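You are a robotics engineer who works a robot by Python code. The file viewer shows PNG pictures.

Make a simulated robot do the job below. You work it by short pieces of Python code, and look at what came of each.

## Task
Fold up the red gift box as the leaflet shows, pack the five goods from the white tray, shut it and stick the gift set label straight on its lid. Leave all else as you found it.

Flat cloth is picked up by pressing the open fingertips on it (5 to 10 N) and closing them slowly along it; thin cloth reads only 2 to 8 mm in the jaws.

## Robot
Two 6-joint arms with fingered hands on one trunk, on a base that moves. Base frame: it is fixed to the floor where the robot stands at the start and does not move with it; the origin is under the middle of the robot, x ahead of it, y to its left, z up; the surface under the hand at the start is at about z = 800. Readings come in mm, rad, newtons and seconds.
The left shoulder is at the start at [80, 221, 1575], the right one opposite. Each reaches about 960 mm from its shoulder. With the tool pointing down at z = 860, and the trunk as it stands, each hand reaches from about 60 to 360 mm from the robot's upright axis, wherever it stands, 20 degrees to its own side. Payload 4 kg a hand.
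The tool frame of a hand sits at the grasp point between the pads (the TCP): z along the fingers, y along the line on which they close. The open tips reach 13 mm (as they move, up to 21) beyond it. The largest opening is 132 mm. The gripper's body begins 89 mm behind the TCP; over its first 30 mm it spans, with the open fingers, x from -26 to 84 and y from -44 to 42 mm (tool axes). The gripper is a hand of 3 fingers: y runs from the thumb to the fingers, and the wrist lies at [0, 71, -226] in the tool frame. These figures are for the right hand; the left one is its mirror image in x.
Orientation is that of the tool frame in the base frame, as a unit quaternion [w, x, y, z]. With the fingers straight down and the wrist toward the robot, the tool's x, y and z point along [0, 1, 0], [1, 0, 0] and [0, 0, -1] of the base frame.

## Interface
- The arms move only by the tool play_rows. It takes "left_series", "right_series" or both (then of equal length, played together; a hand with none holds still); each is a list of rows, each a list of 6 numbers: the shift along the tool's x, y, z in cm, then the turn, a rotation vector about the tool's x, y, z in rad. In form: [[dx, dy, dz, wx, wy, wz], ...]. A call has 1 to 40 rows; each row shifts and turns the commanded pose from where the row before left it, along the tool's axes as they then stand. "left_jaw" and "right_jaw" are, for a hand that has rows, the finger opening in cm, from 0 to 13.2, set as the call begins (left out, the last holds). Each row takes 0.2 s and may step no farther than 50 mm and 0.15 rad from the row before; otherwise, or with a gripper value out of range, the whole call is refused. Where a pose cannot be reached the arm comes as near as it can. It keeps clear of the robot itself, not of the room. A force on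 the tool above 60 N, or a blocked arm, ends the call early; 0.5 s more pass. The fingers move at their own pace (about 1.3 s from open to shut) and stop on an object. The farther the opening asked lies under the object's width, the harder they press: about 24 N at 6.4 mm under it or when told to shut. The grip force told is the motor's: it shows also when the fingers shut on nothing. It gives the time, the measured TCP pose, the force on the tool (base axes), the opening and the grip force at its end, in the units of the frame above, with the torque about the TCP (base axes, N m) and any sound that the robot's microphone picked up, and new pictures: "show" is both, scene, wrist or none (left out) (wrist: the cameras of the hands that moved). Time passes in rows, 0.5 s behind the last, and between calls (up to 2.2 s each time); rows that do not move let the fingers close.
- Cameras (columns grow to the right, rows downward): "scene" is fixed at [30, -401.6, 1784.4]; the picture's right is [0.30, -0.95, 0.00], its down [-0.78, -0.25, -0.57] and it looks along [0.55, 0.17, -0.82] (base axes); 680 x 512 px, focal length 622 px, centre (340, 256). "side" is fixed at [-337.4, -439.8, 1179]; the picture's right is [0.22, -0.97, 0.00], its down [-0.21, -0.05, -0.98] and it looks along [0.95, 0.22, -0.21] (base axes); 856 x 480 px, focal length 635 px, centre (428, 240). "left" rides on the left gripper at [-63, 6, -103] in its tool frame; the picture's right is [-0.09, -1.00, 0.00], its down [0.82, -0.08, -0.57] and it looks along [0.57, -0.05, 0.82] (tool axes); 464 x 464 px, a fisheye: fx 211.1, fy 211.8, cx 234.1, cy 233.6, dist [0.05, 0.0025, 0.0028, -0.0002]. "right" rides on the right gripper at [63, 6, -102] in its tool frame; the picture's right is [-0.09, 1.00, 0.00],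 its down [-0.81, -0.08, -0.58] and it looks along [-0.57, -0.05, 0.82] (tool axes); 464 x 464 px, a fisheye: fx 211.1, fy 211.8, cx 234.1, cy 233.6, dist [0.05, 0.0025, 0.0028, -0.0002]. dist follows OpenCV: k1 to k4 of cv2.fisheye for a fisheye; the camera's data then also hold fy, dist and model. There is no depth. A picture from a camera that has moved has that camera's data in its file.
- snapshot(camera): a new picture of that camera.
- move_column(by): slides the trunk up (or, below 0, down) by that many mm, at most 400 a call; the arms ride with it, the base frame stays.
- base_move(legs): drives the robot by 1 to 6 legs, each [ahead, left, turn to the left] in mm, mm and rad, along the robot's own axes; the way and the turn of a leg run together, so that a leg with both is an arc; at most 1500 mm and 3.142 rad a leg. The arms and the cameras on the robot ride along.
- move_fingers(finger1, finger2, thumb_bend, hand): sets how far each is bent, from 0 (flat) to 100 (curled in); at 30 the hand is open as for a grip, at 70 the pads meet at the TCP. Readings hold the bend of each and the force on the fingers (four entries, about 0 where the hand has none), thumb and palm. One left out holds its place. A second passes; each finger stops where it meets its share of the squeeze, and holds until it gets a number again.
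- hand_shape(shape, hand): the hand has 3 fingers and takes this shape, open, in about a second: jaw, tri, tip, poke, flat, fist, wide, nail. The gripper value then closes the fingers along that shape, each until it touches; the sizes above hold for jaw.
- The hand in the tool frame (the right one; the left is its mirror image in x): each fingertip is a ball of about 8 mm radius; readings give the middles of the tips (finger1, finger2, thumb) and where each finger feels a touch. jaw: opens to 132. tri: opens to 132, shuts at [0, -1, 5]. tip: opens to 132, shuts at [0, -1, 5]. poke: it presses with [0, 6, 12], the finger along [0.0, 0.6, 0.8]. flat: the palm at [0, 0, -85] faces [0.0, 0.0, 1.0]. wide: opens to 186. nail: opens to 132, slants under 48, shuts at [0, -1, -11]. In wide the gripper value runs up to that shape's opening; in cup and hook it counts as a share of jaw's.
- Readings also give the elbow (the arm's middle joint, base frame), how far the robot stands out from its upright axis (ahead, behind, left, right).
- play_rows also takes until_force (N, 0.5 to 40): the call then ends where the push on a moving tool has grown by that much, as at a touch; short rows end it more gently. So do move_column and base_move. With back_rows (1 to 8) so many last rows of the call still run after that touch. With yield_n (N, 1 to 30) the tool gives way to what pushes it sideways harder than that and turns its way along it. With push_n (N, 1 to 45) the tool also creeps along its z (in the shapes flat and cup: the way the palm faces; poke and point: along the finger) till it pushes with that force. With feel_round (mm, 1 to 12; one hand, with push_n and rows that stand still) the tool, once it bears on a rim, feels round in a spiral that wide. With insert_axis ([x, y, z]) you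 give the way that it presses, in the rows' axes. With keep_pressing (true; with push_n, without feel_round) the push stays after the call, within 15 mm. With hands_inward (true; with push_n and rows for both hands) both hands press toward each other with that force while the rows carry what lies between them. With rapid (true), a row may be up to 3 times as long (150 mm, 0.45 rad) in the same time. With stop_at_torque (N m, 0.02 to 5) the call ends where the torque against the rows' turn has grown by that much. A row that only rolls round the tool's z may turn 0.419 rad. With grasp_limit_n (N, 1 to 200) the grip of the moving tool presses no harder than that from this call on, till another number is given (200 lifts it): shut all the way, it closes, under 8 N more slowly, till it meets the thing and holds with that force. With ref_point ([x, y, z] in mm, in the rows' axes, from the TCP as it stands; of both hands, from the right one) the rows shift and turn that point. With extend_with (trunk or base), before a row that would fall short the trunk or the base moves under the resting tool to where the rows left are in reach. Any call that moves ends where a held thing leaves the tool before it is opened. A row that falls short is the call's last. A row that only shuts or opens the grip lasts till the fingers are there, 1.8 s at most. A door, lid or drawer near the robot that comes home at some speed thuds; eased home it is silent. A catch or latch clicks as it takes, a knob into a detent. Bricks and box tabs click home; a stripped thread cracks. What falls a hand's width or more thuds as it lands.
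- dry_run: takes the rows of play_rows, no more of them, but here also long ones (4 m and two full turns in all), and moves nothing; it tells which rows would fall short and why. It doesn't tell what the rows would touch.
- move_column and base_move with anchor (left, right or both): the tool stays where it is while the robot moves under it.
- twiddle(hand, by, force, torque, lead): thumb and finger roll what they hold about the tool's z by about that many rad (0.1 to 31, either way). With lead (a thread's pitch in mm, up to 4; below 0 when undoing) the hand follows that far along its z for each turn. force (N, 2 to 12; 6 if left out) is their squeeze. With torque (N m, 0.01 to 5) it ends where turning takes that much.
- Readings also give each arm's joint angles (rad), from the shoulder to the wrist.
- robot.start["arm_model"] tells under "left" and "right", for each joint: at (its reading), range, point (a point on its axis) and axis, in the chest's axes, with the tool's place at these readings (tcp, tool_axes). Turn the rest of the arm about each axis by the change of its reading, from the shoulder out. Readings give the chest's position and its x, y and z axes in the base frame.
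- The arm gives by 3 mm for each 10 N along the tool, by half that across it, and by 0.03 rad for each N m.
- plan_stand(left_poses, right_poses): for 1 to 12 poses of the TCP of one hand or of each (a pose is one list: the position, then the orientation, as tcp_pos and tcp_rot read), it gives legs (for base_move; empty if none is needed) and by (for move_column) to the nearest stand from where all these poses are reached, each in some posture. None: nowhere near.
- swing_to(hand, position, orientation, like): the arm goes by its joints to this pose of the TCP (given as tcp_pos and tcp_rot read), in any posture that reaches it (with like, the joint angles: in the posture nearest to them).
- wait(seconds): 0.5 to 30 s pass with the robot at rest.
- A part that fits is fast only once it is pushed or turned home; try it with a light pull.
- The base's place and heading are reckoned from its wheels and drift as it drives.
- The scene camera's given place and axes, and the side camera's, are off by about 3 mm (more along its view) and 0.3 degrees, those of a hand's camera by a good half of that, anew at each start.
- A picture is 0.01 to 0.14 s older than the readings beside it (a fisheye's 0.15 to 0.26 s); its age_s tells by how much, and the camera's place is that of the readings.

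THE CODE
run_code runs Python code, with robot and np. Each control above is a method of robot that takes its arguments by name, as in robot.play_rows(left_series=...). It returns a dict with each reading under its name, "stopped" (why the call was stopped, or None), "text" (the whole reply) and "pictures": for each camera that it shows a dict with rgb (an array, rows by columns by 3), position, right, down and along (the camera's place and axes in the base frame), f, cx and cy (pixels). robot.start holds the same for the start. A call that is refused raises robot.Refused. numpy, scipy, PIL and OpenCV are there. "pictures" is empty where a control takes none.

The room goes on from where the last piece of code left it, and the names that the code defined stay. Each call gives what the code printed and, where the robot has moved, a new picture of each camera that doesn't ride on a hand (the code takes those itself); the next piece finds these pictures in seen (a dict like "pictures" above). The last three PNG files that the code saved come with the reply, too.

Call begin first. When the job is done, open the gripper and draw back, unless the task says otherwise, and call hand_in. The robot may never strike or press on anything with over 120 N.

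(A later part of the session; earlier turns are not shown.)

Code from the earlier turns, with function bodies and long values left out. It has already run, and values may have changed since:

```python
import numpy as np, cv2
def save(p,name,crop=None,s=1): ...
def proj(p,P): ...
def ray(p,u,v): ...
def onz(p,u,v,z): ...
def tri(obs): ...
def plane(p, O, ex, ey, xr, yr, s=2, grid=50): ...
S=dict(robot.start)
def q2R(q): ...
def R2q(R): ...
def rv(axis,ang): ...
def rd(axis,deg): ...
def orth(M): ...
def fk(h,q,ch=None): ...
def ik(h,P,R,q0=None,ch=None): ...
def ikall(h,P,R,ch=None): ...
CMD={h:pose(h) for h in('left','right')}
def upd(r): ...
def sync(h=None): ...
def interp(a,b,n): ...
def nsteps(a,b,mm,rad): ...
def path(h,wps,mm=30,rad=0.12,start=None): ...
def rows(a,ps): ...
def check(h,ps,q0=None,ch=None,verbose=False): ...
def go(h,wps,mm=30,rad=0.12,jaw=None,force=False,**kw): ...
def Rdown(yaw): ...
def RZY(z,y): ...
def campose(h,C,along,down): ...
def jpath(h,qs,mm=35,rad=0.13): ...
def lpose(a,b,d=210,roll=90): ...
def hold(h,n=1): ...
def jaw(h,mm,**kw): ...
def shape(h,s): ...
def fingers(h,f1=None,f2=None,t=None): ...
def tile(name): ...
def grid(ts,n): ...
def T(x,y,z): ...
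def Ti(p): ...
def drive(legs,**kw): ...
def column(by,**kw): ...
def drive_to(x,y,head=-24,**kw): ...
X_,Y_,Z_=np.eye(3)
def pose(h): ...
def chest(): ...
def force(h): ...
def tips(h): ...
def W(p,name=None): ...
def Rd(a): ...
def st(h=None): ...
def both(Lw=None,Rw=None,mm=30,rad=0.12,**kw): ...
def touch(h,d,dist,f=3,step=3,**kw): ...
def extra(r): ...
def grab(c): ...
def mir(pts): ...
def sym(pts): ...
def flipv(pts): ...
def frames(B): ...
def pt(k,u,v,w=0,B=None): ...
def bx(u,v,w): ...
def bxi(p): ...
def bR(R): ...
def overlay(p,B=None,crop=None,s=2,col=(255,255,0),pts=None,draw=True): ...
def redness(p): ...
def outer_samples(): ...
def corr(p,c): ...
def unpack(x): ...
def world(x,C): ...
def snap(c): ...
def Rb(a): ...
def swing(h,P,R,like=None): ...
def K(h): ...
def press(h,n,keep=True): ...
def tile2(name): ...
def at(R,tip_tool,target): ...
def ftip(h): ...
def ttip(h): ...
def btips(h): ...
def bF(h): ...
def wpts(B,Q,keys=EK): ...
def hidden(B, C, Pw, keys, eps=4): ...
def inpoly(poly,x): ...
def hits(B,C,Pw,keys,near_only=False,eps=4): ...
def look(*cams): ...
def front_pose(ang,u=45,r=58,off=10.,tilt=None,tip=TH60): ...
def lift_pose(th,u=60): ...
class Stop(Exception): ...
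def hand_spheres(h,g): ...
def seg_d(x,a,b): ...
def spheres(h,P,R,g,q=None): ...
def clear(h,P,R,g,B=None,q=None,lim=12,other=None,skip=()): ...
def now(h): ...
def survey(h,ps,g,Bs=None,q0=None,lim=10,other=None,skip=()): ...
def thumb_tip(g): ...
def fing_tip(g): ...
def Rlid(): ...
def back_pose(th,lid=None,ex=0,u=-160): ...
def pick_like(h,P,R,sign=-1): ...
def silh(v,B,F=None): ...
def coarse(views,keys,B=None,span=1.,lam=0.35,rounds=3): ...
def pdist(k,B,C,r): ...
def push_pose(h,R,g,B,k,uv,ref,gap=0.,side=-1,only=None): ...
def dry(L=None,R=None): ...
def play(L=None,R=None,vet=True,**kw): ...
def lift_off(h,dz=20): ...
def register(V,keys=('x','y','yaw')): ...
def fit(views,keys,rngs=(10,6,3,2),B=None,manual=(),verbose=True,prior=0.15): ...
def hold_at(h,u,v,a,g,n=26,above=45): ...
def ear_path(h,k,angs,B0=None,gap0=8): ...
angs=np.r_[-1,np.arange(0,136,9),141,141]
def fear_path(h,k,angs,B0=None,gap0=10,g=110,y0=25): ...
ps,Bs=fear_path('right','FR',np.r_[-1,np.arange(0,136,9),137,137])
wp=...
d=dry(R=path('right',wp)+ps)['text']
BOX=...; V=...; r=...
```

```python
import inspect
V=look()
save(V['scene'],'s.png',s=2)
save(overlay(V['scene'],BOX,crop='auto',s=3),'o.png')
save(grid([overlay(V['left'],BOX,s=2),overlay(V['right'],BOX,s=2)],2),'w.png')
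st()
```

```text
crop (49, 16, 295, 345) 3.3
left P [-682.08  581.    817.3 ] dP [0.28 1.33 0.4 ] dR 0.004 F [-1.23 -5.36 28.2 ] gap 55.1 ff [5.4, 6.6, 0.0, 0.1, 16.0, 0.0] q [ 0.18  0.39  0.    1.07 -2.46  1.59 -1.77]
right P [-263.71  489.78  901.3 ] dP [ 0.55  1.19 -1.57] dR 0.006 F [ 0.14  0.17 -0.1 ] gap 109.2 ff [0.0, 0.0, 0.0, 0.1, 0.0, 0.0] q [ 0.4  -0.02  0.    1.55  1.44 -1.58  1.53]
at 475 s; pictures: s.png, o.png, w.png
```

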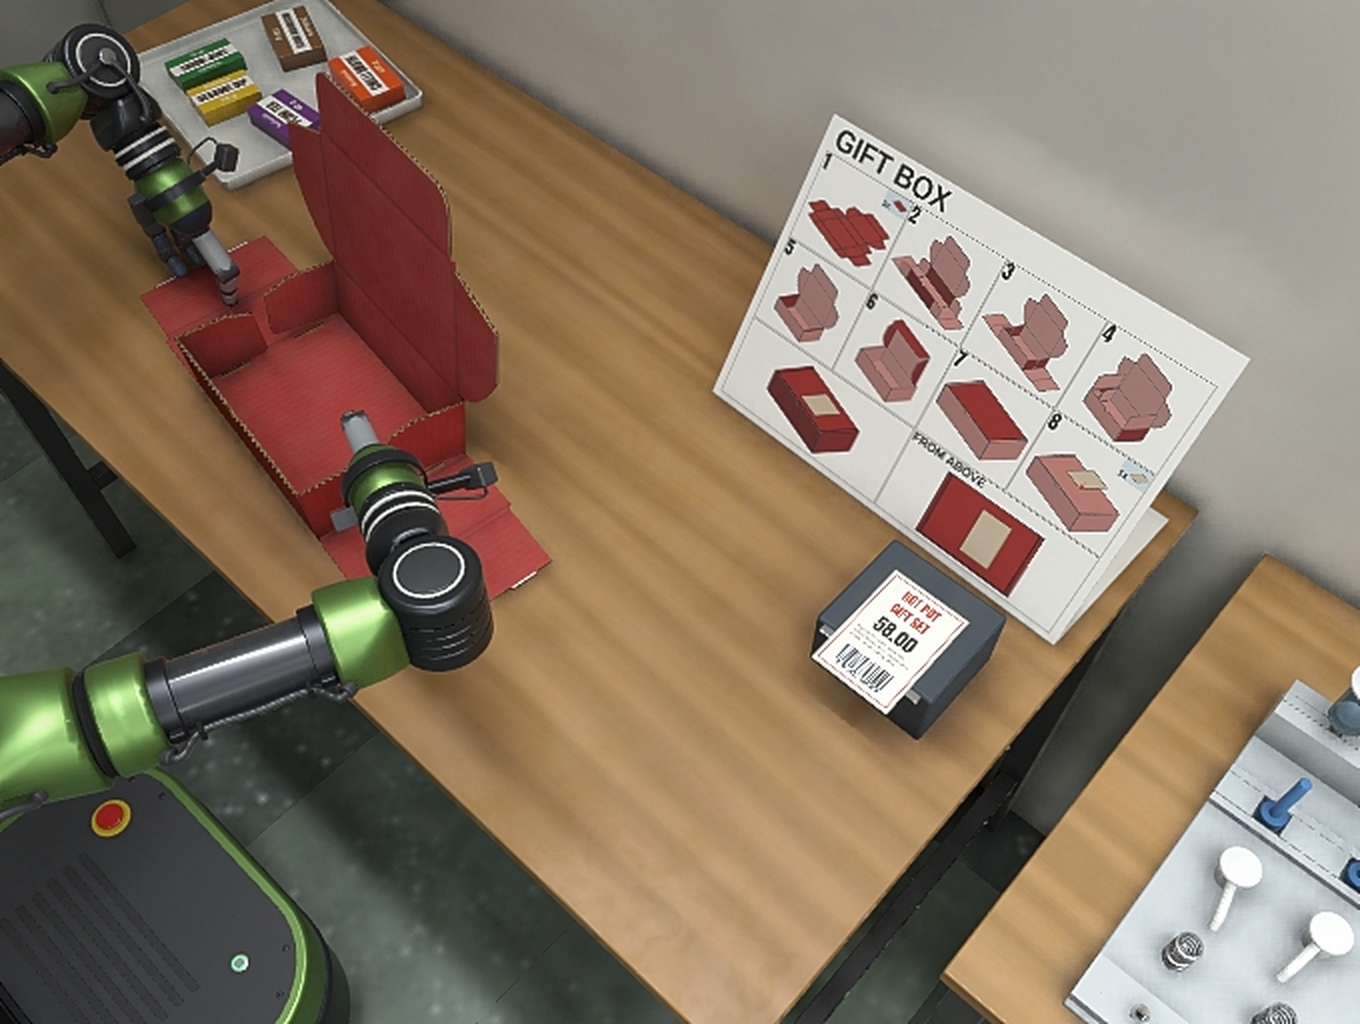

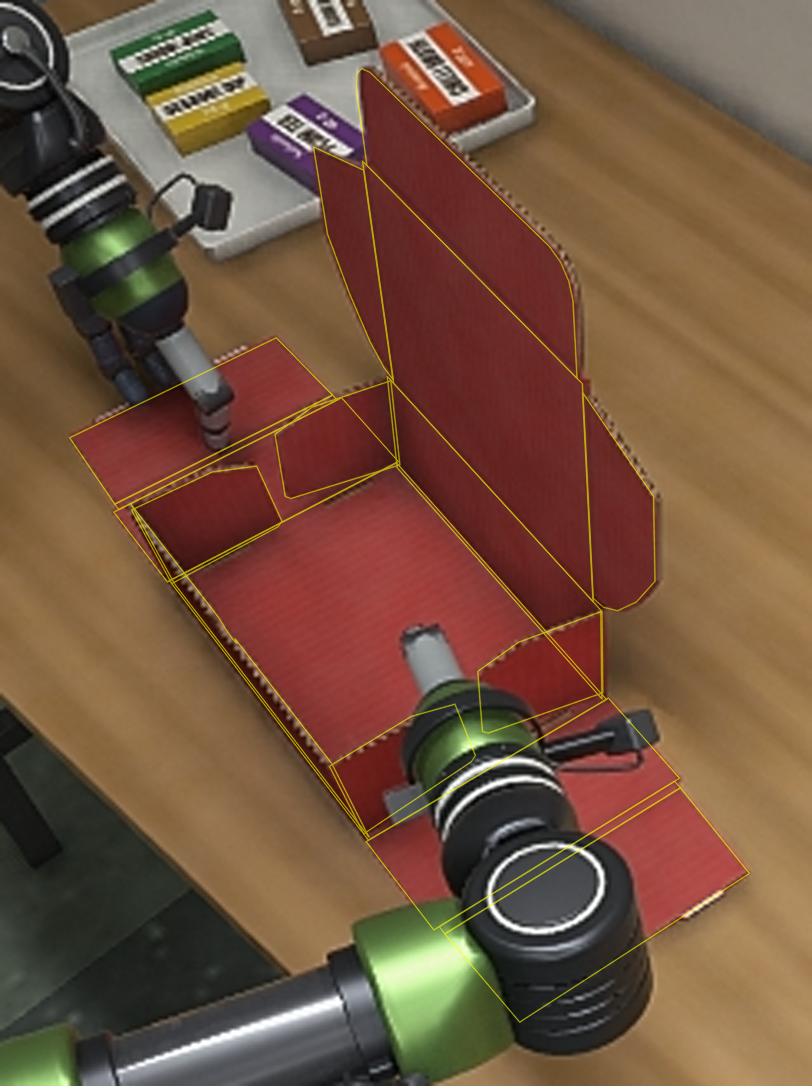

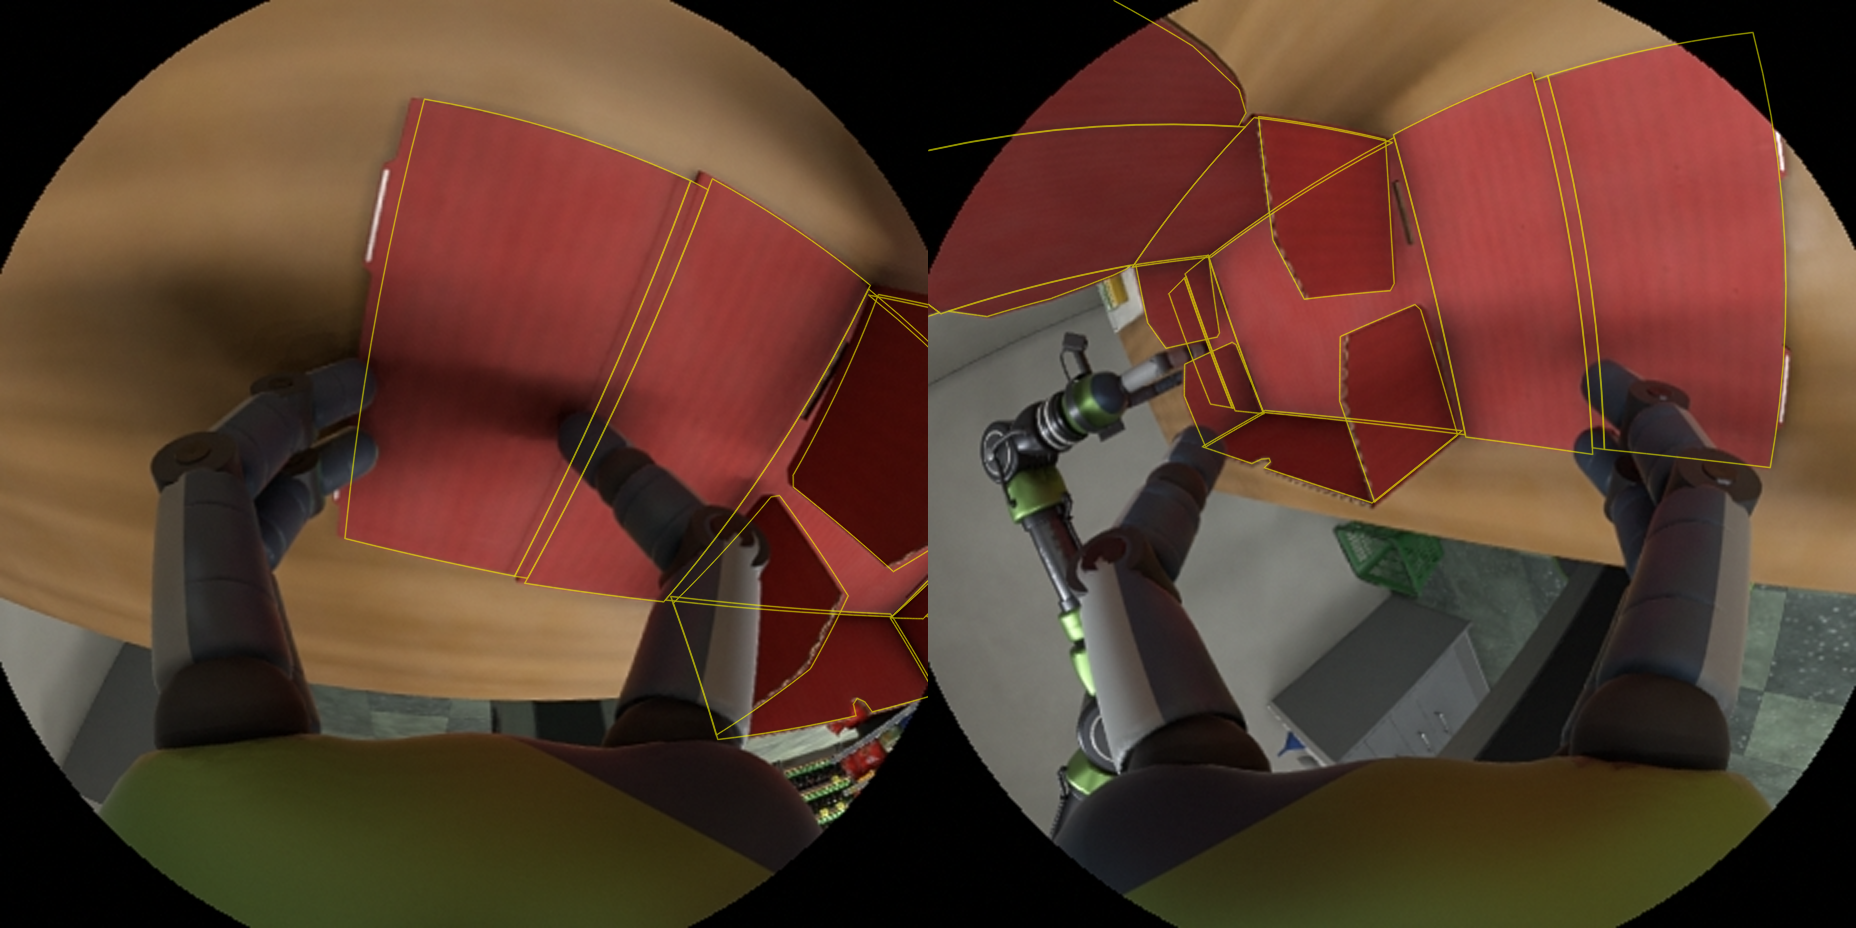

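```python
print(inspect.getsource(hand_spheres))
for g in (0,60,110):
    print(g,[(n,np.round(c).tolist(),r) for n,c,r in hand_spheres('right',g)])
print(S['robot x, y, heading'],S['chest position'],S['trunk travel left (down, up)'])
for P,R in [(bx(-20,-25,140),Rb(180)),(bx(-20,-25,30),Rb(180)),(bx(-20,-170,30),Rb(180)),(bx(-50,-125,20),Rb(180))]:
    print([(s[0].round(2),np.round(s[1:],2)) for s in ikall('left',P,R)])
```

```text
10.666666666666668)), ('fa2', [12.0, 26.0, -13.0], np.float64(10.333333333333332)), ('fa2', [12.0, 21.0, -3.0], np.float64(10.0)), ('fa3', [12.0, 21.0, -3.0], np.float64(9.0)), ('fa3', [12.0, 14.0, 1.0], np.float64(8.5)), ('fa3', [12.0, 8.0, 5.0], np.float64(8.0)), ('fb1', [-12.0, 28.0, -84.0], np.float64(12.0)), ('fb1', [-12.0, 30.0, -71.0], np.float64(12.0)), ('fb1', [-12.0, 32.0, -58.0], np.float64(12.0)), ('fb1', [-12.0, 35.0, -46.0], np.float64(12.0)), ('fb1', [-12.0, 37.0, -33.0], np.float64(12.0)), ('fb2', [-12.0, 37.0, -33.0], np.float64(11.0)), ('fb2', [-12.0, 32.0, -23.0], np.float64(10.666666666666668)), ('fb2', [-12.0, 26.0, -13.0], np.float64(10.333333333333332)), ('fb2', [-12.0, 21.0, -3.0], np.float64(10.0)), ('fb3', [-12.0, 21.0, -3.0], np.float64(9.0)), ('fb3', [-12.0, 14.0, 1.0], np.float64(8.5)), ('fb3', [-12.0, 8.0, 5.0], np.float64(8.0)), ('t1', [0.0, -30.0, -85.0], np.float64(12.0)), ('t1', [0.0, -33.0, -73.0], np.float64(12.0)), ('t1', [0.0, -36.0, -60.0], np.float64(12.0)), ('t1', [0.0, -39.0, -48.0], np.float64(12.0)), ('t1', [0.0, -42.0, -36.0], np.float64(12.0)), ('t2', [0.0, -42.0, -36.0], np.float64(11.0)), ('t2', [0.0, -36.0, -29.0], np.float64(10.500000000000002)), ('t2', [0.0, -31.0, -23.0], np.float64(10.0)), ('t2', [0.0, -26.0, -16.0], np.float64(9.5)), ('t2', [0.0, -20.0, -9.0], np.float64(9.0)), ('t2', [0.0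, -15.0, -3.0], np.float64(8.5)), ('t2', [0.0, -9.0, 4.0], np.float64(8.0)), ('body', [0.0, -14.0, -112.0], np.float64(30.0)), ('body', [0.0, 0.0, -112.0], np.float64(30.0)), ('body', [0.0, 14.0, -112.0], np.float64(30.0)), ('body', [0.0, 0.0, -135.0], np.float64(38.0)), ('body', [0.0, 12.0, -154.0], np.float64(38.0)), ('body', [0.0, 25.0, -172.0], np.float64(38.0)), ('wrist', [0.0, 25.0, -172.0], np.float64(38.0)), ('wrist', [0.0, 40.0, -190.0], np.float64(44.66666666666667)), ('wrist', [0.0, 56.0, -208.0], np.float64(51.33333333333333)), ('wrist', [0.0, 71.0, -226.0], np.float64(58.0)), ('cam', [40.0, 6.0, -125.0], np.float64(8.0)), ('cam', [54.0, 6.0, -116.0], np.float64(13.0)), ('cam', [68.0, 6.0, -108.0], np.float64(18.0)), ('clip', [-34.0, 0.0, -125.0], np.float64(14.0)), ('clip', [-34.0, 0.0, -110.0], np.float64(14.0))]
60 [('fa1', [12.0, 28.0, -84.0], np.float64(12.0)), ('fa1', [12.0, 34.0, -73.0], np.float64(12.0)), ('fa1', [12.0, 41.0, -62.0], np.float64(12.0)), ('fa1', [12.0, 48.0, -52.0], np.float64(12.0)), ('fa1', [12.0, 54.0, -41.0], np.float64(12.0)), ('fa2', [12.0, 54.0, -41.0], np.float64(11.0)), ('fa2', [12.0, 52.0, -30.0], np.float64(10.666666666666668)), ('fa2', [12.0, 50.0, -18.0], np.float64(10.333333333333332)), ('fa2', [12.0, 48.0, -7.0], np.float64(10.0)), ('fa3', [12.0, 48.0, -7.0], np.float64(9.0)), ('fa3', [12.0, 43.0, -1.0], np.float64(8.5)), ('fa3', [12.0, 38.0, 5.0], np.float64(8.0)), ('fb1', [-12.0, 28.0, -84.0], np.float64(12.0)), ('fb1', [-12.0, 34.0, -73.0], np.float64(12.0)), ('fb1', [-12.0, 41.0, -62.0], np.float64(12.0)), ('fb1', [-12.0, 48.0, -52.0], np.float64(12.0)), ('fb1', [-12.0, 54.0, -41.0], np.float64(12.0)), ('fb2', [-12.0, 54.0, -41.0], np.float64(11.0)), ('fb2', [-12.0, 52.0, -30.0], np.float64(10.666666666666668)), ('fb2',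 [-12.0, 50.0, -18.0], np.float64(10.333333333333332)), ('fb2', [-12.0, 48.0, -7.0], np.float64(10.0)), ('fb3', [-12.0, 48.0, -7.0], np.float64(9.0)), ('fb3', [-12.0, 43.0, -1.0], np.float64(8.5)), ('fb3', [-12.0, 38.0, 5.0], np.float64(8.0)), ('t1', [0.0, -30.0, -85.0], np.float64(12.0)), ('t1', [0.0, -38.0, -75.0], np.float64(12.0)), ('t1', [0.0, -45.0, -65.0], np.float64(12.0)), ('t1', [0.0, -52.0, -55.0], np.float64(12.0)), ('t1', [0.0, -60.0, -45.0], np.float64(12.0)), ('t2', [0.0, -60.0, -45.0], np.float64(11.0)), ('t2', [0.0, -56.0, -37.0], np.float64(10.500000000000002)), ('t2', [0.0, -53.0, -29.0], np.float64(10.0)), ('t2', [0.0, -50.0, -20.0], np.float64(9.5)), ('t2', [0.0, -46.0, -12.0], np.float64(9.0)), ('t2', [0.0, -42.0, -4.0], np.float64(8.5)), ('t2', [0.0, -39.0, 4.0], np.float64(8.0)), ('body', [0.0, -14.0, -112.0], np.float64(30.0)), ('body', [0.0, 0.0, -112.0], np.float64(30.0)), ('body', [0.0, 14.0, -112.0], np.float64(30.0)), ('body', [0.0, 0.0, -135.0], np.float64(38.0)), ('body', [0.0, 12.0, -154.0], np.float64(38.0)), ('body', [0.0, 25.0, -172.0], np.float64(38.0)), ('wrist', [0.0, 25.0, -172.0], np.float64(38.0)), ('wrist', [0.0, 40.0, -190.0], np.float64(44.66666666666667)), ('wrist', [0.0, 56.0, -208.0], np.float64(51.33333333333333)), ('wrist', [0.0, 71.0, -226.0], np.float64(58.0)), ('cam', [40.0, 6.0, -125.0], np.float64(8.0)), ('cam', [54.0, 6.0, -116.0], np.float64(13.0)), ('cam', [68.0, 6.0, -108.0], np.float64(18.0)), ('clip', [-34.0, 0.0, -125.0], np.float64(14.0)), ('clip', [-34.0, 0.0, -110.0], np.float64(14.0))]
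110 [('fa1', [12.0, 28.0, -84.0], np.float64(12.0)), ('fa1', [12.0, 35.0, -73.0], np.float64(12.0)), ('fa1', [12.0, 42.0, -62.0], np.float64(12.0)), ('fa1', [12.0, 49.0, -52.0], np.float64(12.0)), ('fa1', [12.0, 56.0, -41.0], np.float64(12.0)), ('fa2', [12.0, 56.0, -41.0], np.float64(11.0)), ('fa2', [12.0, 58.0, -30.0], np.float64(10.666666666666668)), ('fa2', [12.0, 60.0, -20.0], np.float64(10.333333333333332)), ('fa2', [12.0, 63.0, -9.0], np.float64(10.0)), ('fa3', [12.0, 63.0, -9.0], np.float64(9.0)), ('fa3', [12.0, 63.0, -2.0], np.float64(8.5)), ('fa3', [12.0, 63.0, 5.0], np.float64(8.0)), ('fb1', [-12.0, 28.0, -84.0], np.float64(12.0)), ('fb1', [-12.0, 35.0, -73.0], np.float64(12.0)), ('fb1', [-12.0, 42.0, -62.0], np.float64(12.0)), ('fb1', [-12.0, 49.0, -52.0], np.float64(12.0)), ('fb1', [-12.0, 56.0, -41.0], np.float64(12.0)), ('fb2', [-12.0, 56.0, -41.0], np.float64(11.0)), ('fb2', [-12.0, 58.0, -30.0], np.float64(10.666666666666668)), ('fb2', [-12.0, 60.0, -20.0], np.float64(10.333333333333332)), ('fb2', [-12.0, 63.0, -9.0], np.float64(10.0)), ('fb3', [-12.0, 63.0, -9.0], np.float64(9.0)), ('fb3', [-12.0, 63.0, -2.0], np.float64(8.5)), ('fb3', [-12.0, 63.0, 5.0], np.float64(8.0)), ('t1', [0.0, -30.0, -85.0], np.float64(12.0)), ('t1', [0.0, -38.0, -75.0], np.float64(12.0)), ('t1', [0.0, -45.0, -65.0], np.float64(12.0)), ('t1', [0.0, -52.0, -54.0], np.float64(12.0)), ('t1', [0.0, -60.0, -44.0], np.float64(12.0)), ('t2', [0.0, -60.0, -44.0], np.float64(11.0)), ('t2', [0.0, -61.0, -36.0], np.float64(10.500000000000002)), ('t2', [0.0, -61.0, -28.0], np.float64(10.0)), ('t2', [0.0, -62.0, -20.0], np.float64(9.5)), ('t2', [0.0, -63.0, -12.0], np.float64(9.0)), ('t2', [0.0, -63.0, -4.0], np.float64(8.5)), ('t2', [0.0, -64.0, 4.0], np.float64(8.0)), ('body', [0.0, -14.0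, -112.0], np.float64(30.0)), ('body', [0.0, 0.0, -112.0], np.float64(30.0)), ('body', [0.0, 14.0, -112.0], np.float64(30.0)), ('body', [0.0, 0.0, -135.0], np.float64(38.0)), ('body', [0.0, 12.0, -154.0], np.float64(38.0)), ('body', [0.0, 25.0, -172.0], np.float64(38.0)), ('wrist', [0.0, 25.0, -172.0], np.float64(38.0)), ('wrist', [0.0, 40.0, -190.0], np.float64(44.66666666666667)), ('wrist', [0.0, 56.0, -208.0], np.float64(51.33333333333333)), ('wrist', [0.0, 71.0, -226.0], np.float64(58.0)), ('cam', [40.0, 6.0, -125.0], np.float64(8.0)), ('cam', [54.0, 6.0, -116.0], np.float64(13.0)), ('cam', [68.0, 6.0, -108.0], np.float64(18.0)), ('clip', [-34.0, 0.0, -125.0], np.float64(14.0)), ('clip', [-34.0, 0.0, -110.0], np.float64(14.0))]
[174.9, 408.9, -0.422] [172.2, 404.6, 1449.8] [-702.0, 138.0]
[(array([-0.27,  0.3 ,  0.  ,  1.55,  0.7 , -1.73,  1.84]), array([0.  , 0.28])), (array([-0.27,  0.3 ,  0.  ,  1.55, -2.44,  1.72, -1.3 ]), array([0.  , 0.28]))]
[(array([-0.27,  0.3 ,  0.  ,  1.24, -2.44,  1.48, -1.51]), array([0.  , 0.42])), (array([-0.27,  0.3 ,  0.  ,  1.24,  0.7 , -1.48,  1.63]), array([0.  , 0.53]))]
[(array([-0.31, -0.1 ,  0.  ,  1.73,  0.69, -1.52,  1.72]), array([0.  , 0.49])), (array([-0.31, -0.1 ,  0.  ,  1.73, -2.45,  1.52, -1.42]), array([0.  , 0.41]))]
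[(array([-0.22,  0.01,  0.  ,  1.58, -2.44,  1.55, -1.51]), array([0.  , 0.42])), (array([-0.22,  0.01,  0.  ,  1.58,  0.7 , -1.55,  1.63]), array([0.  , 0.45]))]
at 475 s; pictures: none, as the robot has not moved
```

```python
sync()
go('right',[(bx(215,-35,150),None),(bx(290,-40,190),None)])
lift_off('left',25)
go('left',[(bx(-243,-30,135),Rb(180)),(bx(-15,-35,135),Rb(174))],jaw=110)
ps=path('left',[(bx(-15,-42,30),Rb(174))])
survey('left',ps,110,other=now('right'))
V=look()
B2=fit(V.values(),['x','y','yaw','F','B','lid'])
save(overlay(V['left'],B2,s=2),'w.png')
st()
```

```text
0 [-15. -37. 109.] e0 m0.28 [-0.3  0.3  1.5 -2.4  1.7 -1.4] {}
1 [-15. -38.  82.] e0 m0.34 [-0.3  0.3  1.4 -2.4  1.7 -1.5] {}
2 [-15. -40.  56.] e0 m0.40 [-0.3  0.3  1.4 -2.4  1.6 -1.5] {}
3 [-15. -42.  30.] e0 m0.42 [-0.3  0.3  1.3 -2.4  1.6 -1.6] {}
fit {'x': (-438.9, 0.4), 'y': (549.2, 0.2), 'yaw': (-9.3, 0.0), 'F': (88.1, 0.2), 'B': (80.4, 0.4), 'lid': (2.3, 0.5)} n [242, 172, 112, 219]
left P [-457.65  515.53  934.7 ] dP [ 1.29 -1.73 -0.3 ] dR 0.009 F [-0.24  0.55  0.  ] gap 110.8 ff [0.1, 0.1, 0.0, 0.1, 0.0, 0.0] q [-0.28  0.27  0.    1.59 -2.43  1.78 -1.37]
right P [-159.67  465.83  990.5 ] dP [-0.8   3.42  0.5 ] dR 0.003 F [ 1.24 -0.32  0.4 ] gap 109.2 ff [0.1, 0.0, 0.0, 0.0, 0.1, 0.0] q [ 0.67  0.05  0.    1.73  1.49 -1.87  1.75]
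at 483 s; pictures: scene, side, w.png
```

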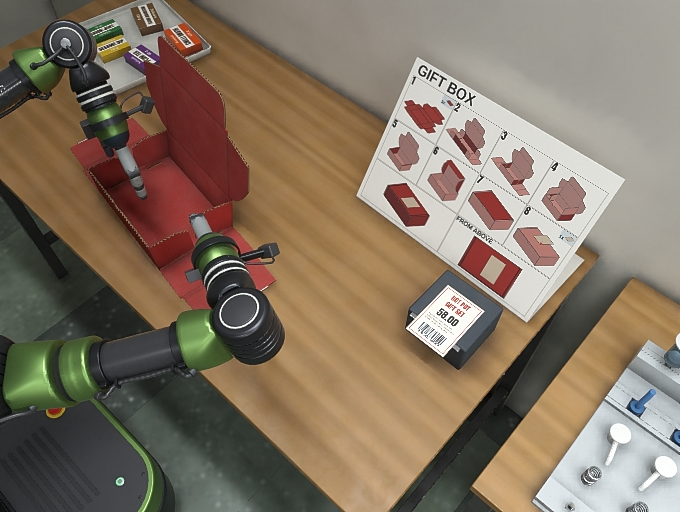

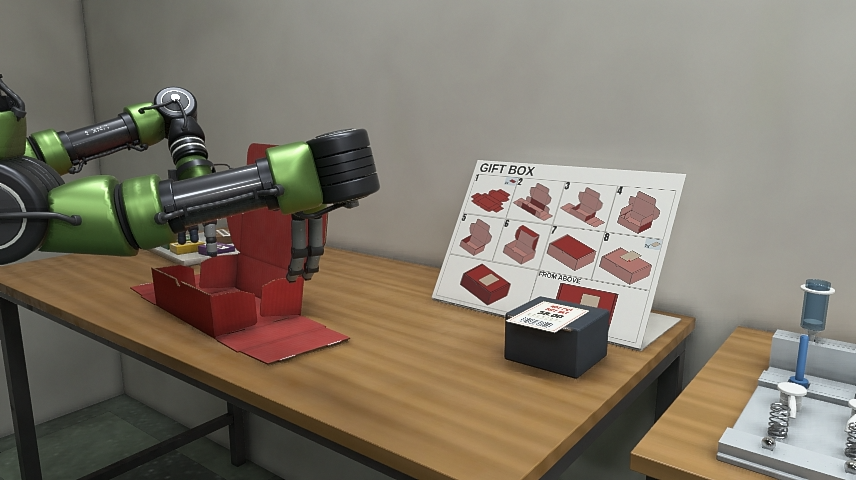

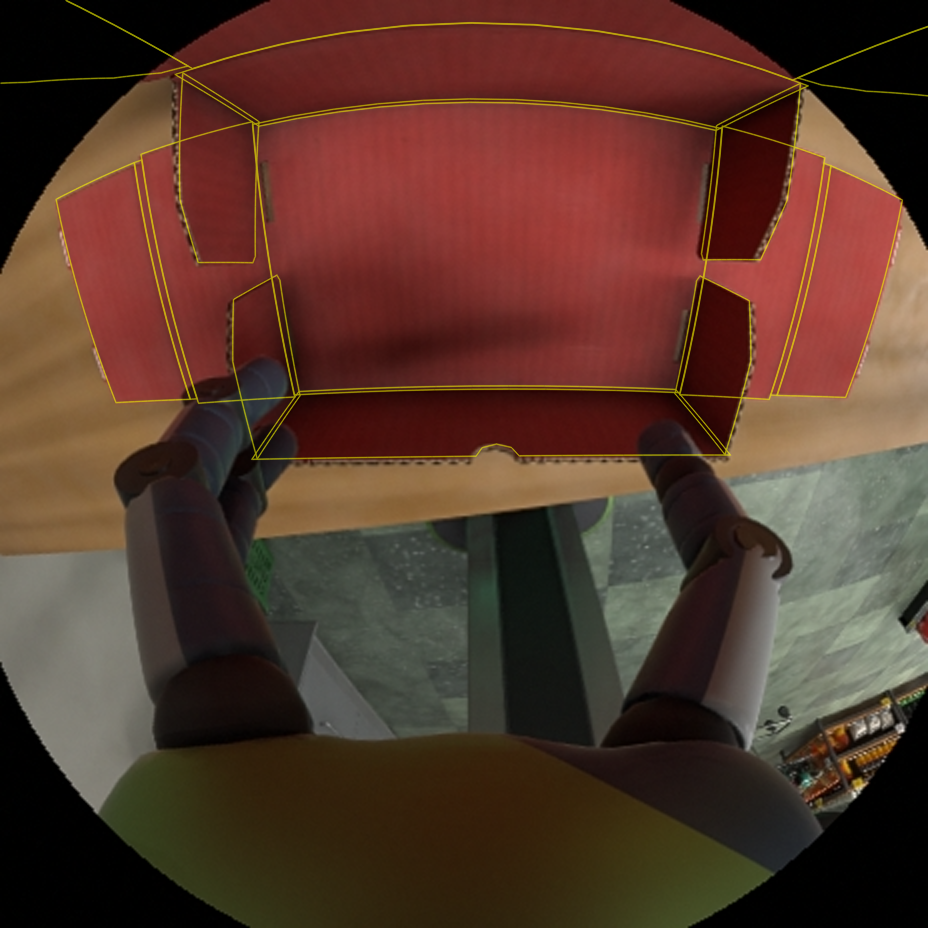

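```python
BOX.update(B2)
go('left',[(bx(-5,-42,30),Rb(174))],mm=25)
P0=CMD['left'][0]
go('left',[(P0+[0,-25,0],None)],mm=5)
go('left',[(P0+[0,-130,0],None)],mm=8)
print(force('left'))
go('left',[(P0+[0,-105,0],None),(P0+[0,-105,90],None)],mm=20)
V=look()
B2=dict(BOX); B2['y']-=110
B2=coarse(V.values(),['x','y','yaw'],B2)
B2=fit(V.values(),['x','y','yaw','F','B','lid'],B=B2)
save(grid([overlay(V['left'],B2,s=2),overlay(V['right'],B2,s=2)],2),'w.png')
st()
```

```text
[-0.02 -0.45  0.2 ]
coarse {'x': -444.9, 'y': 443.9, 'yaw': -9.9}
fit {'x': (-440.2, 0.4), 'y': (445.5, 0.2), 'yaw': (-10.3, 0.1), 'F': (85.9, 0.3), 'B': (83.7, 0.3), 'lid': (1.2, 0.4)} n [159, 140, 87, 288]
left P [-451.49  402.13  917.9 ] dP [-0.84 -1.44 -2.1 ] dR 0.007 F [ 0.46 -0.78 -0.1 ] gap 110.4 ff [0.0, 0.0, 0.1, 0.0, 0.0, 0.0] q [-0.39 -0.01  0.    1.9  -2.44  1.73 -1.28]
right P [-160.45  465.59  990.9 ] dP [-1.57  3.19  0.9 ] dR 0.005 F [-0.67  0.03 -1.  ] gap 109.2 ff [0.1, 0.0, 0.1, 0.0, 0.0, 0.1] q [ 0.67  0.05  0.    1.73  1.49 -1.87  1.75]
at 491 s; pictures: scene, side, w.png
```

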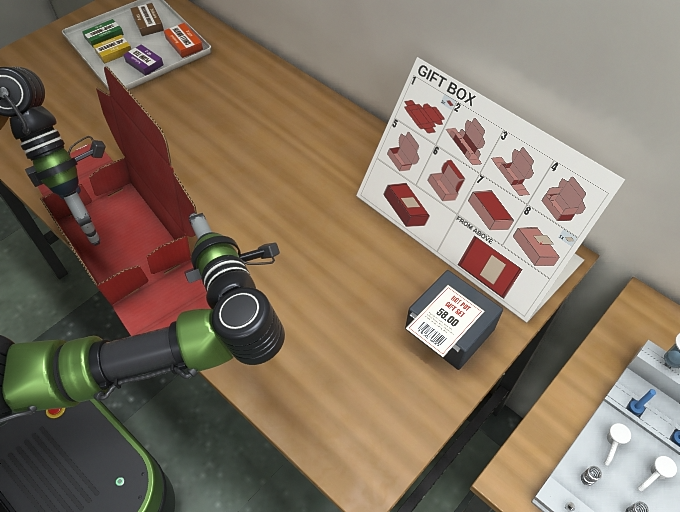

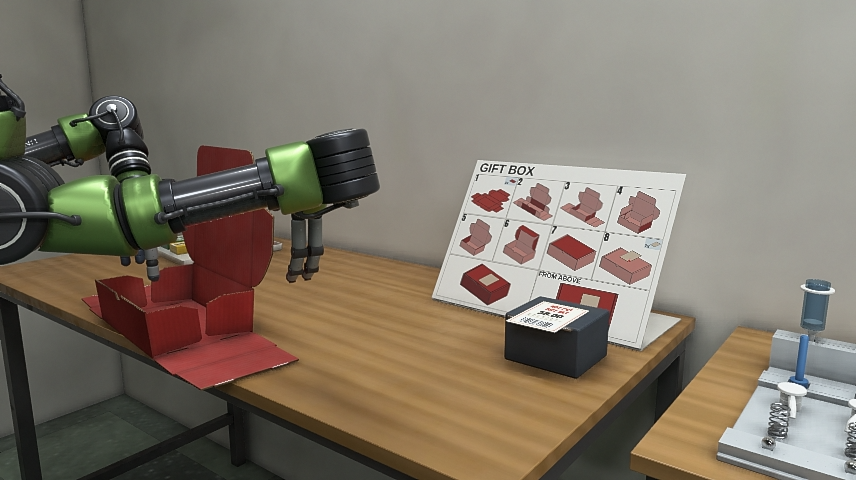

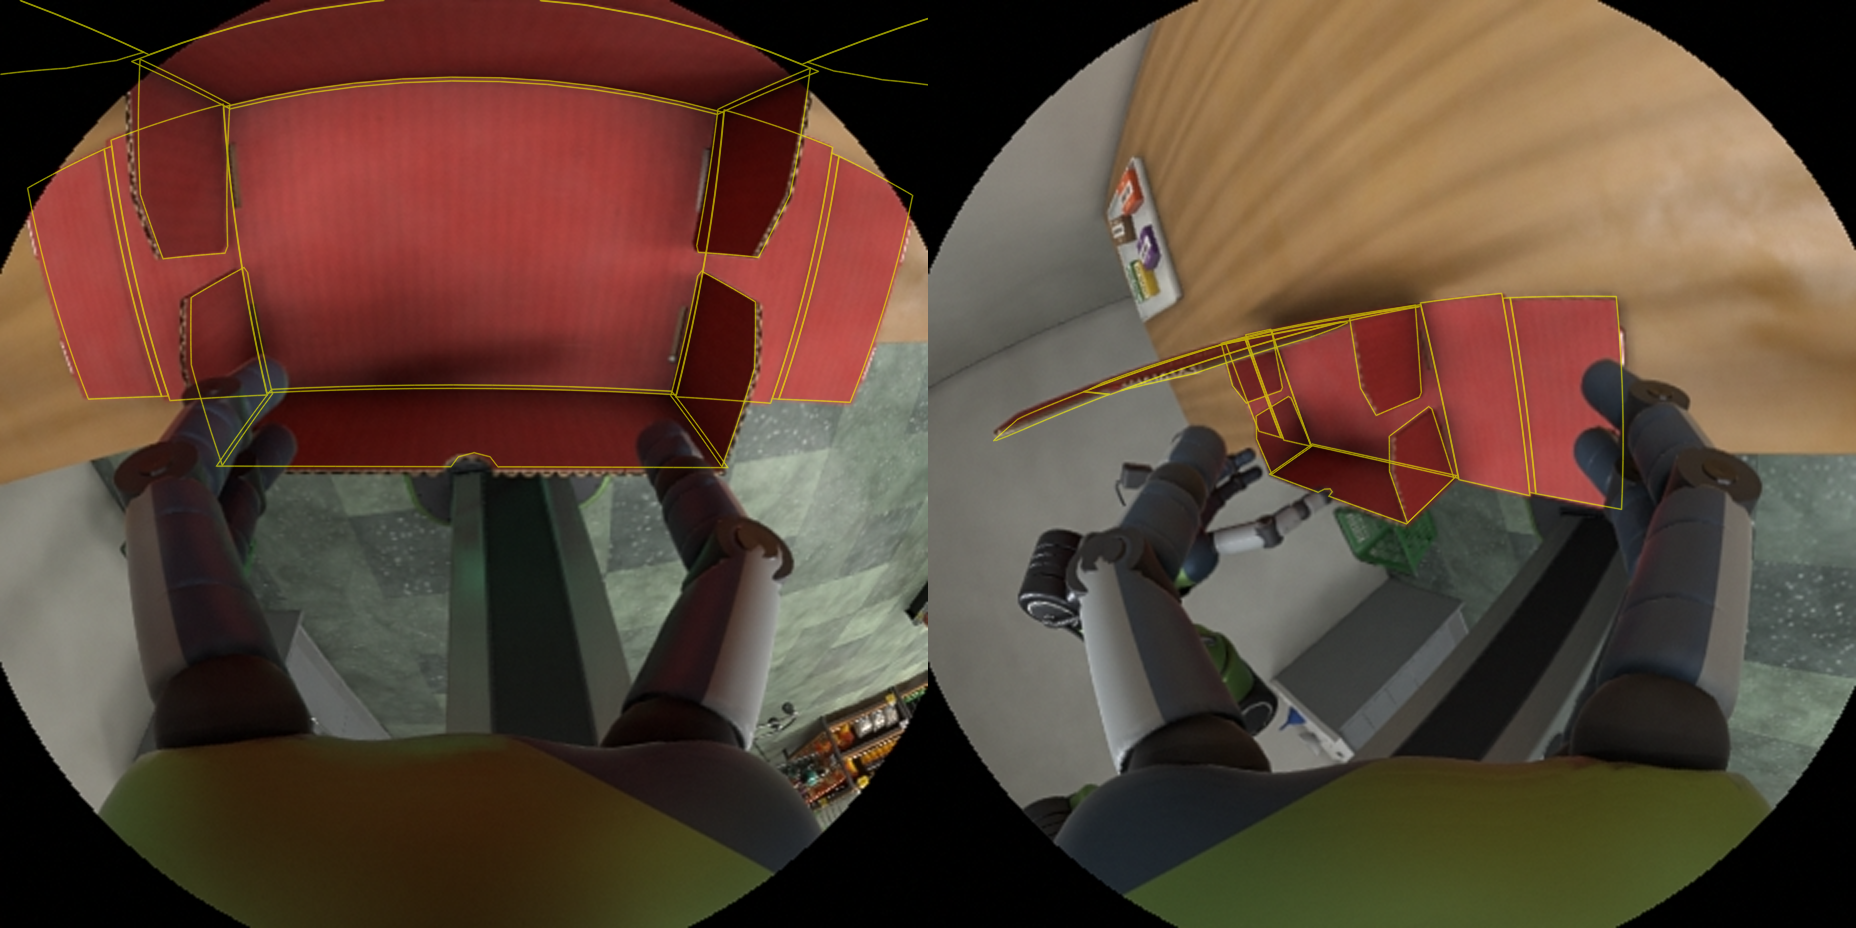

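```python
BOX.update(B2)
def Rt(h,t,a=0,tx=0):
    s=1 if h=='right' else -1
    return bR(rd(X_,tx)@rd(Y_,s*t)@Rd((0 if s>0 else 180)+a))
def sideB(h,Sa,Ia):
    k='R' if h=='right' else 'L'
    return {**BOX,'S'+k:Sa,'I'+k:Ia}
def lift_path(h,steps,g=70,tilt=50):
    s=1 if h=='right' else -1; k='IR' if s>0 else 'IL'; out=[];Bs=[]
    for Sa,Ia,u,v,gap in steps:
        B=sideB(h,Sa,Ia); out.append(push_pose(h,Rt(h,tilt),g,B,k,(s*u,v),fing_tip(g),gap,side=-1,only=('fa','fb'))); Bs.append(B)
    return out,Bs
steps=[(0,0,300,-58,3),(0,0,267,-58,3),(10,8,265,-55,0),(20,12,262,-45,0),(35,16,260,-30,0),(50,19,258,-25,0),(65,22,258,-25,0),(80,25,258,-25,0),(90,28,258,-25,0),(90,45,258,-25,0)]
LP,Bs=lift_path('right',steps)
LP[0]=(LP[1][0]+bR(np.eye(3))@[35,0,0],LP[1][1])
Ph,Rh=bx(-55,-25,17),Rb(180)
qh=ik('left',Ph,Rh)[0]
print(clear('left',Ph,Rh,55,q=qh,lim=25))
survey('right',LP,70,Bs,other=spheres('left',Ph,Rh,55,qh))
for P,R in LP: print((P+R@fing_tip(70)).round(0),end=' ')
pre=[(LP[0][0]+[0,0,90],LP[0][1])]
print(dry(R=path('right',pre+LP,40)))
```

```text
{'fa2-base': 10.7, 'fa3-base': 1.0, 'fb2-base': 10.7, 'fb3-base': 1.0, 't2-base': 2.0, 'fa1-FL': -0.8, 'fa2-FL': 0.2, 'fa3-FL': 9.2, 'fb1-FL': -1.6, 'fb2-FL': -0.6, 'fb3-FL': 8.3, 'fb1-BL': 16.7, 'fb2-BL': 17.7, 'fb3-BL': 22.2, 'fa2-SL': 21.9, 'fa3-SL': 22.9, 'fb2-SL': 21.9, 'fb3-SL': 22.9, 'fa2-table': 13.7, 'fa3-table': 4.0, 'fb2-table': 13.7, 'fb3-table': 4.0, 't2-table': 5.0}
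0 [278. -58.  20.] e36 m0.00 [ 0.8 -0.1  1.3  1.3 -2.   1.2] {}
1 [243. -58.  20.] e19 m0.00 [ 0.7 -0.1  1.3  1.3 -2.   1.2] {'fa2-IR': 3.0, 'fa3-IR': 5.1, 'fb2-IR': 3.0, 'fb3-IR': 5.1}
2 [240. -55.  61.] e22 m0.00 [ 0.7 -0.1  1.5  1.4 -2.   1.3] {'fa2-IR': 0.7, 'fa3-IR': -0.0, 'fb2-IR': 0.7, 'fb3-IR': -0.0}
3 [230. -45.  87.] e15 m0.00 [ 0.7 -0.1  1.6  1.5 -2.   1.4] {'fa2-IR': 4.1, 'fa3-IR': 0.0, 'fb2-IR': 4.1, 'fb3-IR': 0.0}
4 [208. -30. 121.] e1 m0.00 [ 0.6 -0.1  1.6  1.5 -2.   1.5] {'fa2-IR': 8.1, 'fa3-IR': -0.0, 'fb2-IR': 8.1, 'fb3-IR': -0.0}
5 [180. -25. 145.] e0 m0.08 [ 0.5 -0.1  1.7  1.6 -1.9  1.6] {'fa3-IR': -0.0, 'fb3-IR': -0.0}
6 [147. -25. 163.] e0 m0.18 [ 0.4 -0.2  1.8  1.6 -1.8  1.6] {'fa3-IR': -0.0, 'fb3-IR': -0.0}
7 [110. -25. 170.] e0 m0.29 [ 0.3 -0.2  1.8  1.6 -1.7  1.6] {'fa3-IR': -0.0, 'fb3-IR': 0.0}
8 [ 84. -25. 169.] e0 m0.38 [ 0.2 -0.2  1.8  1.6 -1.6  1.6] {'fa3-IR': -0.0, 'fb3-IR': -0.0}
9 [ 69. -25. 162.] e0 m0.43 [ 0.2 -0.2  1.8  1.6 -1.6  1.6] {'fa2-IR': 9.7, 'fa3-IR': 0.0, 'fb2-IR': 9.7, 'fb3-IR': 0.0}
[-153.  334.  784.] [-188.  341.  784.] [-191.  344.  825.] [-199.  356.  851.] [-217.  374.  884.] [-244.  384.  909.] [-277.  390.  927.] [-313.  397.  934.] [-339.  402.  933.] [-353.  404.  926.] {'stopped': None, 'text': 'right hand would fall short: row 2, 3, 4 (row 2: joint 5 at its end (1 is at the shoulder); short by 11.0 mm and 0.017 rad; another posture of the arm reaches the last pose; with extend_with the robot looks for a place from which the rows are in reach)\nright fingertips at the last pose, as now bent (base frame): [[518.0, 142.0, 911.0], [497.0, 155.0, 911.0], [553.0, 215.0, 1009.0]]', 'right hand would fall short': 'row 2, 3, 4 (row 2: joint 5 at its end (1 is at the shoulder); short by 11.0 mm and 0.017 rad; another posture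 of the arm reaches the last pose; with extend_with the robot looks for a place from which the rows are in reach)', 'right fingertips at the last pose, as now bent (base frame)': [[518.0, 142.0, 911.0], [497.0, 155.0, 911.0], [553.0, 215.0, 1009.0]], 'pictures': {}}
at 491 s; pictures: scene, side
```

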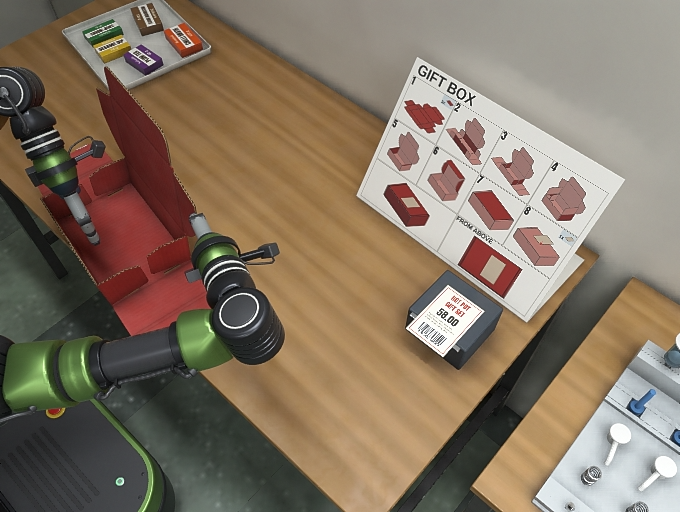

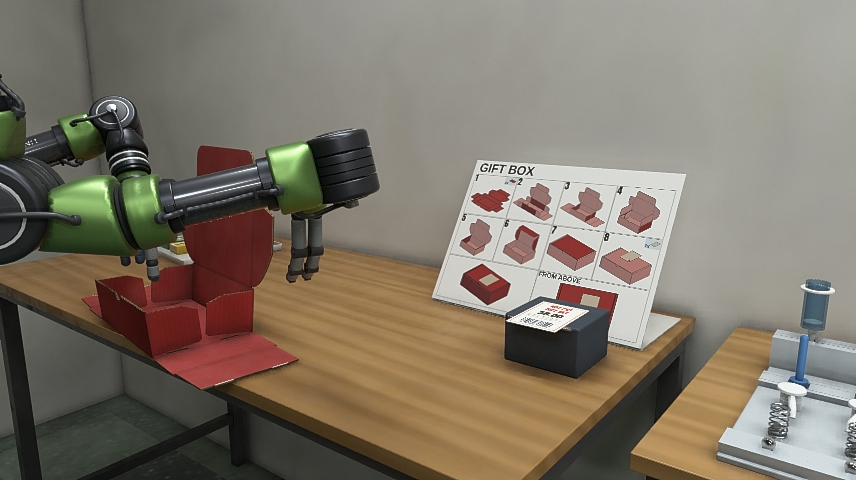

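```python
def Rt(h,t,a=0,tx=0):
    s=1 if h=='right' else -1
    return bR(rd(Z_,s*a)@rd(X_,tx)@rd(Y_,s*t)@Rd(0 if s>0 else 180))
def lift_path(h,steps,g=70):
    s=1 if h=='right' else -1; k='IR' if s>0 else 'IL'; out=[];Bs=[]
    for Sa,Ia,u,v,gap,t,a in steps:
        B=sideB(h,Sa,Ia); out.append(push_pose(h,Rt(h,t,a),g,B,k,(s*u,v),fing_tip(g),gap,side=-1,only=('fa','fb'))); Bs.append(B)
    return out,Bs
for t,a in [(50,-15),(50,-25),(45,-15),(45,-25),(40,-15)]:
    LP,Bs=lift_path('right',[(0,0,267,-58,3,t,a),(10,8,265,-55,0,t,a)])
    LP=[(LP[0][0]+bR(np.eye(3))@[30,-8,60],LP[0][1]),(LP[0][0]+bR(np.eye(3))@[30,-8,0],LP[0][1])]+LP
    print(t,a); survey('right',LP,70,[Bs[0]]*2+Bs)
for u,v,a,g in [(-35,-25,180,55),(-40,-25,180,30),(-35,-25,195,40)]:
    Ph,Rh=bx(u,v,16),Rb(a); qh=ik('left',Ph,Rh)[0]
    print(u,v,a,g,{k:v for k,v in clear('left',Ph,Rh,g,q=qh,lim=25).items() if 'table' not in k and 'base' not in k})
```

```text
50 -15
0 [274. -60.  77.] e9 m0.00 [ 0.9 -0.2  1.6  1.5 -2.   1.3] {}
1 [274. -60.  17.] e3 m0.00 [ 0.9 -0.1  1.3  1.4 -2.   1.1] {}
2 [244. -52.  17.] e0 m0.07 [ 0.8 -0.2  1.3  1.4 -1.9  1.1] {'fa2-IR': 7.1, 'fa3-IR': 9.2, 'fb2-IR': 3.0, 'fb3-IR': 8.7}
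3 [241. -49.  60.] e0 m0.07 [ 0.8 -0.2  1.5  1.5 -1.9  1.3] {'fa2-IR': 3.3, 'fa3-IR': 2.6, 'fb2-IR': 0.0, 'fb3-IR': 0.7}
50 -25
0 [275. -56.  75.] e0 m0.08 [ 1.  -0.3  1.6  1.5 -1.9  1.3] {}
1 [275. -56.  15.] e0 m0.10 [ 1.  -0.2  1.4  1.4 -1.9  1.1] {}
2 [245. -48.  15.] e0 m0.20 [ 0.9 -0.2  1.4  1.5 -1.8  1.1] {'fa2-IR': 8.2, 'fb2-IR': 3.0, 'fb3-IR': 9.8}
3 [244. -45.  57.] e0 m0.20 [ 0.9 -0.3  1.6  1.5 -1.8  1.3] {'fa2-IR': 6.6, 'fa3-IR': 6.0, 'fb2-IR': 0.0, 'fb3-IR': 2.9}
45 -15
0 [271. -59.  72.] e0 m0.01 [ 0.9 -0.2  1.6  1.4 -2.   1.3] {}
1 [271. -59.  12.] e0 m0.04 [ 0.9 -0.2  1.4  1.3 -2.   1.1] {}
2 [241. -51.  12.] e0 m0.14 [ 0.8 -0.2  1.4  1.4 -1.9  1.2] {'fa2-IR': 6.8, 'fb2-IR': 3.0, 'fb3-IR': 9.9}
3 [239. -48.  55.] e0 m0.12 [ 0.8 -0.2  1.6  1.4 -1.9  1.3] {'fa2-IR': 4.3, 'fa3-IR': 4.9, 'fb2-IR': 0.0, 'fb3-IR': 3.0}
45 -25
0 [273. -55.  71.] e0 m0.13 [ 0.9 -0.3  1.7  1.4 -1.9  1.3] {}
1 [273. -55.  11.] e0 m0.17 [ 0.9 -0.2  1.4  1.4 -1.8  1.2] {}
2 [243. -47.  11.] e0 m0.27 [ 0.8 -0.3  1.5  1.4 -1.7  1.2] {'fa2-IR': 7.9, 'fb1-IR': 9.2, 'fb2-IR': 3.0}
3 [241. -44.  53.] e0 m0.26 [ 0.8 -0.3  1.6  1.4 -1.7  1.3] {'fa2-IR': 7.5, 'fa3-IR': 8.2, 'fb2-IR': 0.0, 'fb3-IR': 5.1}
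40 -15
0 [268. -58.  67.] e0 m0.06 [ 0.9 -0.2  1.7  1.3 -1.9  1.4] {}
1 [268. -58.   7.] e0 m0.11 [ 0.9 -0.2  1.4  1.3 -1.9  1.2] {}
2 [238. -50.   7.] e0 m0.20 [ 0.7 -0.2  1.5  1.3 -1.8  1.2] {'fa2-IR': 6.5, 'fb1-IR': 9.2, 'fb2-IR': 3.0}
3 [237. -47.  51.] e0 m0.18 [ 0.7 -0.3  1.6  1.3 -1.8  1.3] {'fa2-IR': 5.4, 'fa3-IR': 6.4, 'fb2-IR': 0.0, 'fb3-IR': 4.3}
-35 -25 180 55 {'fa1-FL': 19.2, 'fa2-FL': 20.2, 'fb1-FL': 18.4, 'fb2-FL': 19.4}
-40 -25 180 30 {'fa1-FL': 21.3, 'fa2-FL': 22.3, 'fb1-FL': 20.5, 'fb2-FL': 21.5}
-35 -25 195 40 {'fa1-F': 22.1, 'fa2-F': 23.1, 'fb1-FL': 21.6, 'fb2-FL': 22.6}
at 491 s; pictures: none, as the robot has not moved
```

```python
go('left',[(bx(-38,-25,100),Rb(180))],jaw=40)
hold_at('left',-38,-25,180,40,n=25)
steps=[(0,0,266,-58,4,50,-22),(10,8,263,-55,0,50,-22),(20,12,260,-45,0,50,-20),(35,16,258,-30,0,50,-15),(50,19,256,-25,0,50,-10),(65,22,256,-25,0,50,-5),(80,25,256,-25,0,50,0),(90,28,256,-25,0,50,0),(90,45,256,-25,0,50,0)]
LP,Bs=lift_path('right',steps)
ub=bR(np.eye(3))
pre=[(LP[0][0]+ub@[36,-8,70],LP[0][1]),(LP[0][0]+ub@[36,-8,0],LP[0][1])]
survey('right',pre+LP,70,[Bs[0]]*2+Bs,other=now('left'))
go('right',pre,jaw=70)
go('right',[LP[0]],mm=10)
V=look()
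save(grid([overlay(V['left'],BOX,s=2),overlay(V['right'],BOX,s=2)],2),'w.png')
st(); print(btips('right'))
```

```text
>> stopped in row 5 (left hand): the force on the tool changed by as much as was asked; the commanded pose now lies on the row's line, as far along as the tool got []
left holds [-39.26 -23.51  15.1 ] [-6.25 -1.48 21.4 ]
0 [280. -57.  84.] e0 m0.02 [ 1.  -0.2  1.6  1.5 -2.   1.4] {}
1 [280. -57.  14.] e0 m0.05 [ 1.  -0.2  1.3  1.4 -2.   1.1] {}
2 [244. -49.  14.] e0 m0.16 [ 0.9 -0.2  1.4  1.4 -1.9  1.1] {'fa2-IR': 8.3, 'fb2-IR': 4.0}
3 [241. -46.  56.] e0 m0.16 [ 0.9 -0.3  1.6  1.5 -1.8  1.3] {'fa2-IR': 6.2, 'fa3-IR': 5.8, 'fb2-IR': 0.0, 'fb3-IR': 3.0}
4 [231. -37.  85.] e0 m0.18 [ 0.8 -0.3  1.6  1.5 -1.8  1.4] {'fa2-IR': 8.0, 'fa3-IR': 4.3, 'fb2-IR': 2.6, 'fb3-IR': -0.0}
5 [210. -24. 118.] e0 m0.19 [ 0.7 -0.2  1.7  1.5 -1.8  1.5] {'fa3-IR': 4.8, 'fb2-IR': 7.8, 'fb3-IR': -0.0}
6 [182. -21. 143.] e0 m0.21 [ 0.6 -0.2  1.8  1.6 -1.8  1.6] {'fa3-IR': 3.9, 'fb3-IR': -0.0}
7 [148. -23. 161.] e0 m0.24 [ 0.5 -0.2  1.8  1.6 -1.8  1.6] {'fa3-IR': 2.1, 'fb3-IR': -0.0}
8 [110. -25. 168.] e0 m0.29 [ 0.3 -0.2  1.8  1.6 -1.7  1.6] {'fa3-IR': 0.0, 'fb3-IR': 0.0}
9 [ 85. -25. 167.] e0 m0.37 [ 0.2 -0.2  1.8  1.6 -1.6  1.6] {'fa3-IR': 0.0, 'fb3-IR': 0.0}
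10 [ 71. -25. 160.] e0 m0.42 [ 0.2 -0.2  1.8  1.6 -1.6  1.6] {'fa2-IR': 9.7, 'fa3-IR': 0.0, 'fb2-IR': 9.7, 'fb3-IR': 0.0}
left P [-481.58  427.92  815.3 ] dP [ 1.41 -1.45  0.2 ] dR 0.004 F [-3.98 -0.9  25.7 ] gap 36.8 ff [6.4, 10.3, 0.0, 0.0, 8.2, 0.1] q [-0.29  0.    0.    1.58 -2.45  1.5  -1.48]
right P [-209.89  355.13  815.2 ] dP [-0.93  1.63  0.98] dR 0.005 F [-0.79  0.3  -0.6 ] gap 69.6 ff [0.0, 0.1, 0.0, 0.0, 0.0, 0.1] q [ 0.86 -0.22  0.    1.39  1.44 -1.85  1.15]
[[268.86 -45.45 -21.  ]
 [261.03 -67.31 -20.84]
 [213.2  -35.65  44.96]]
at 501 s; pictures: scene, side, w.png
```

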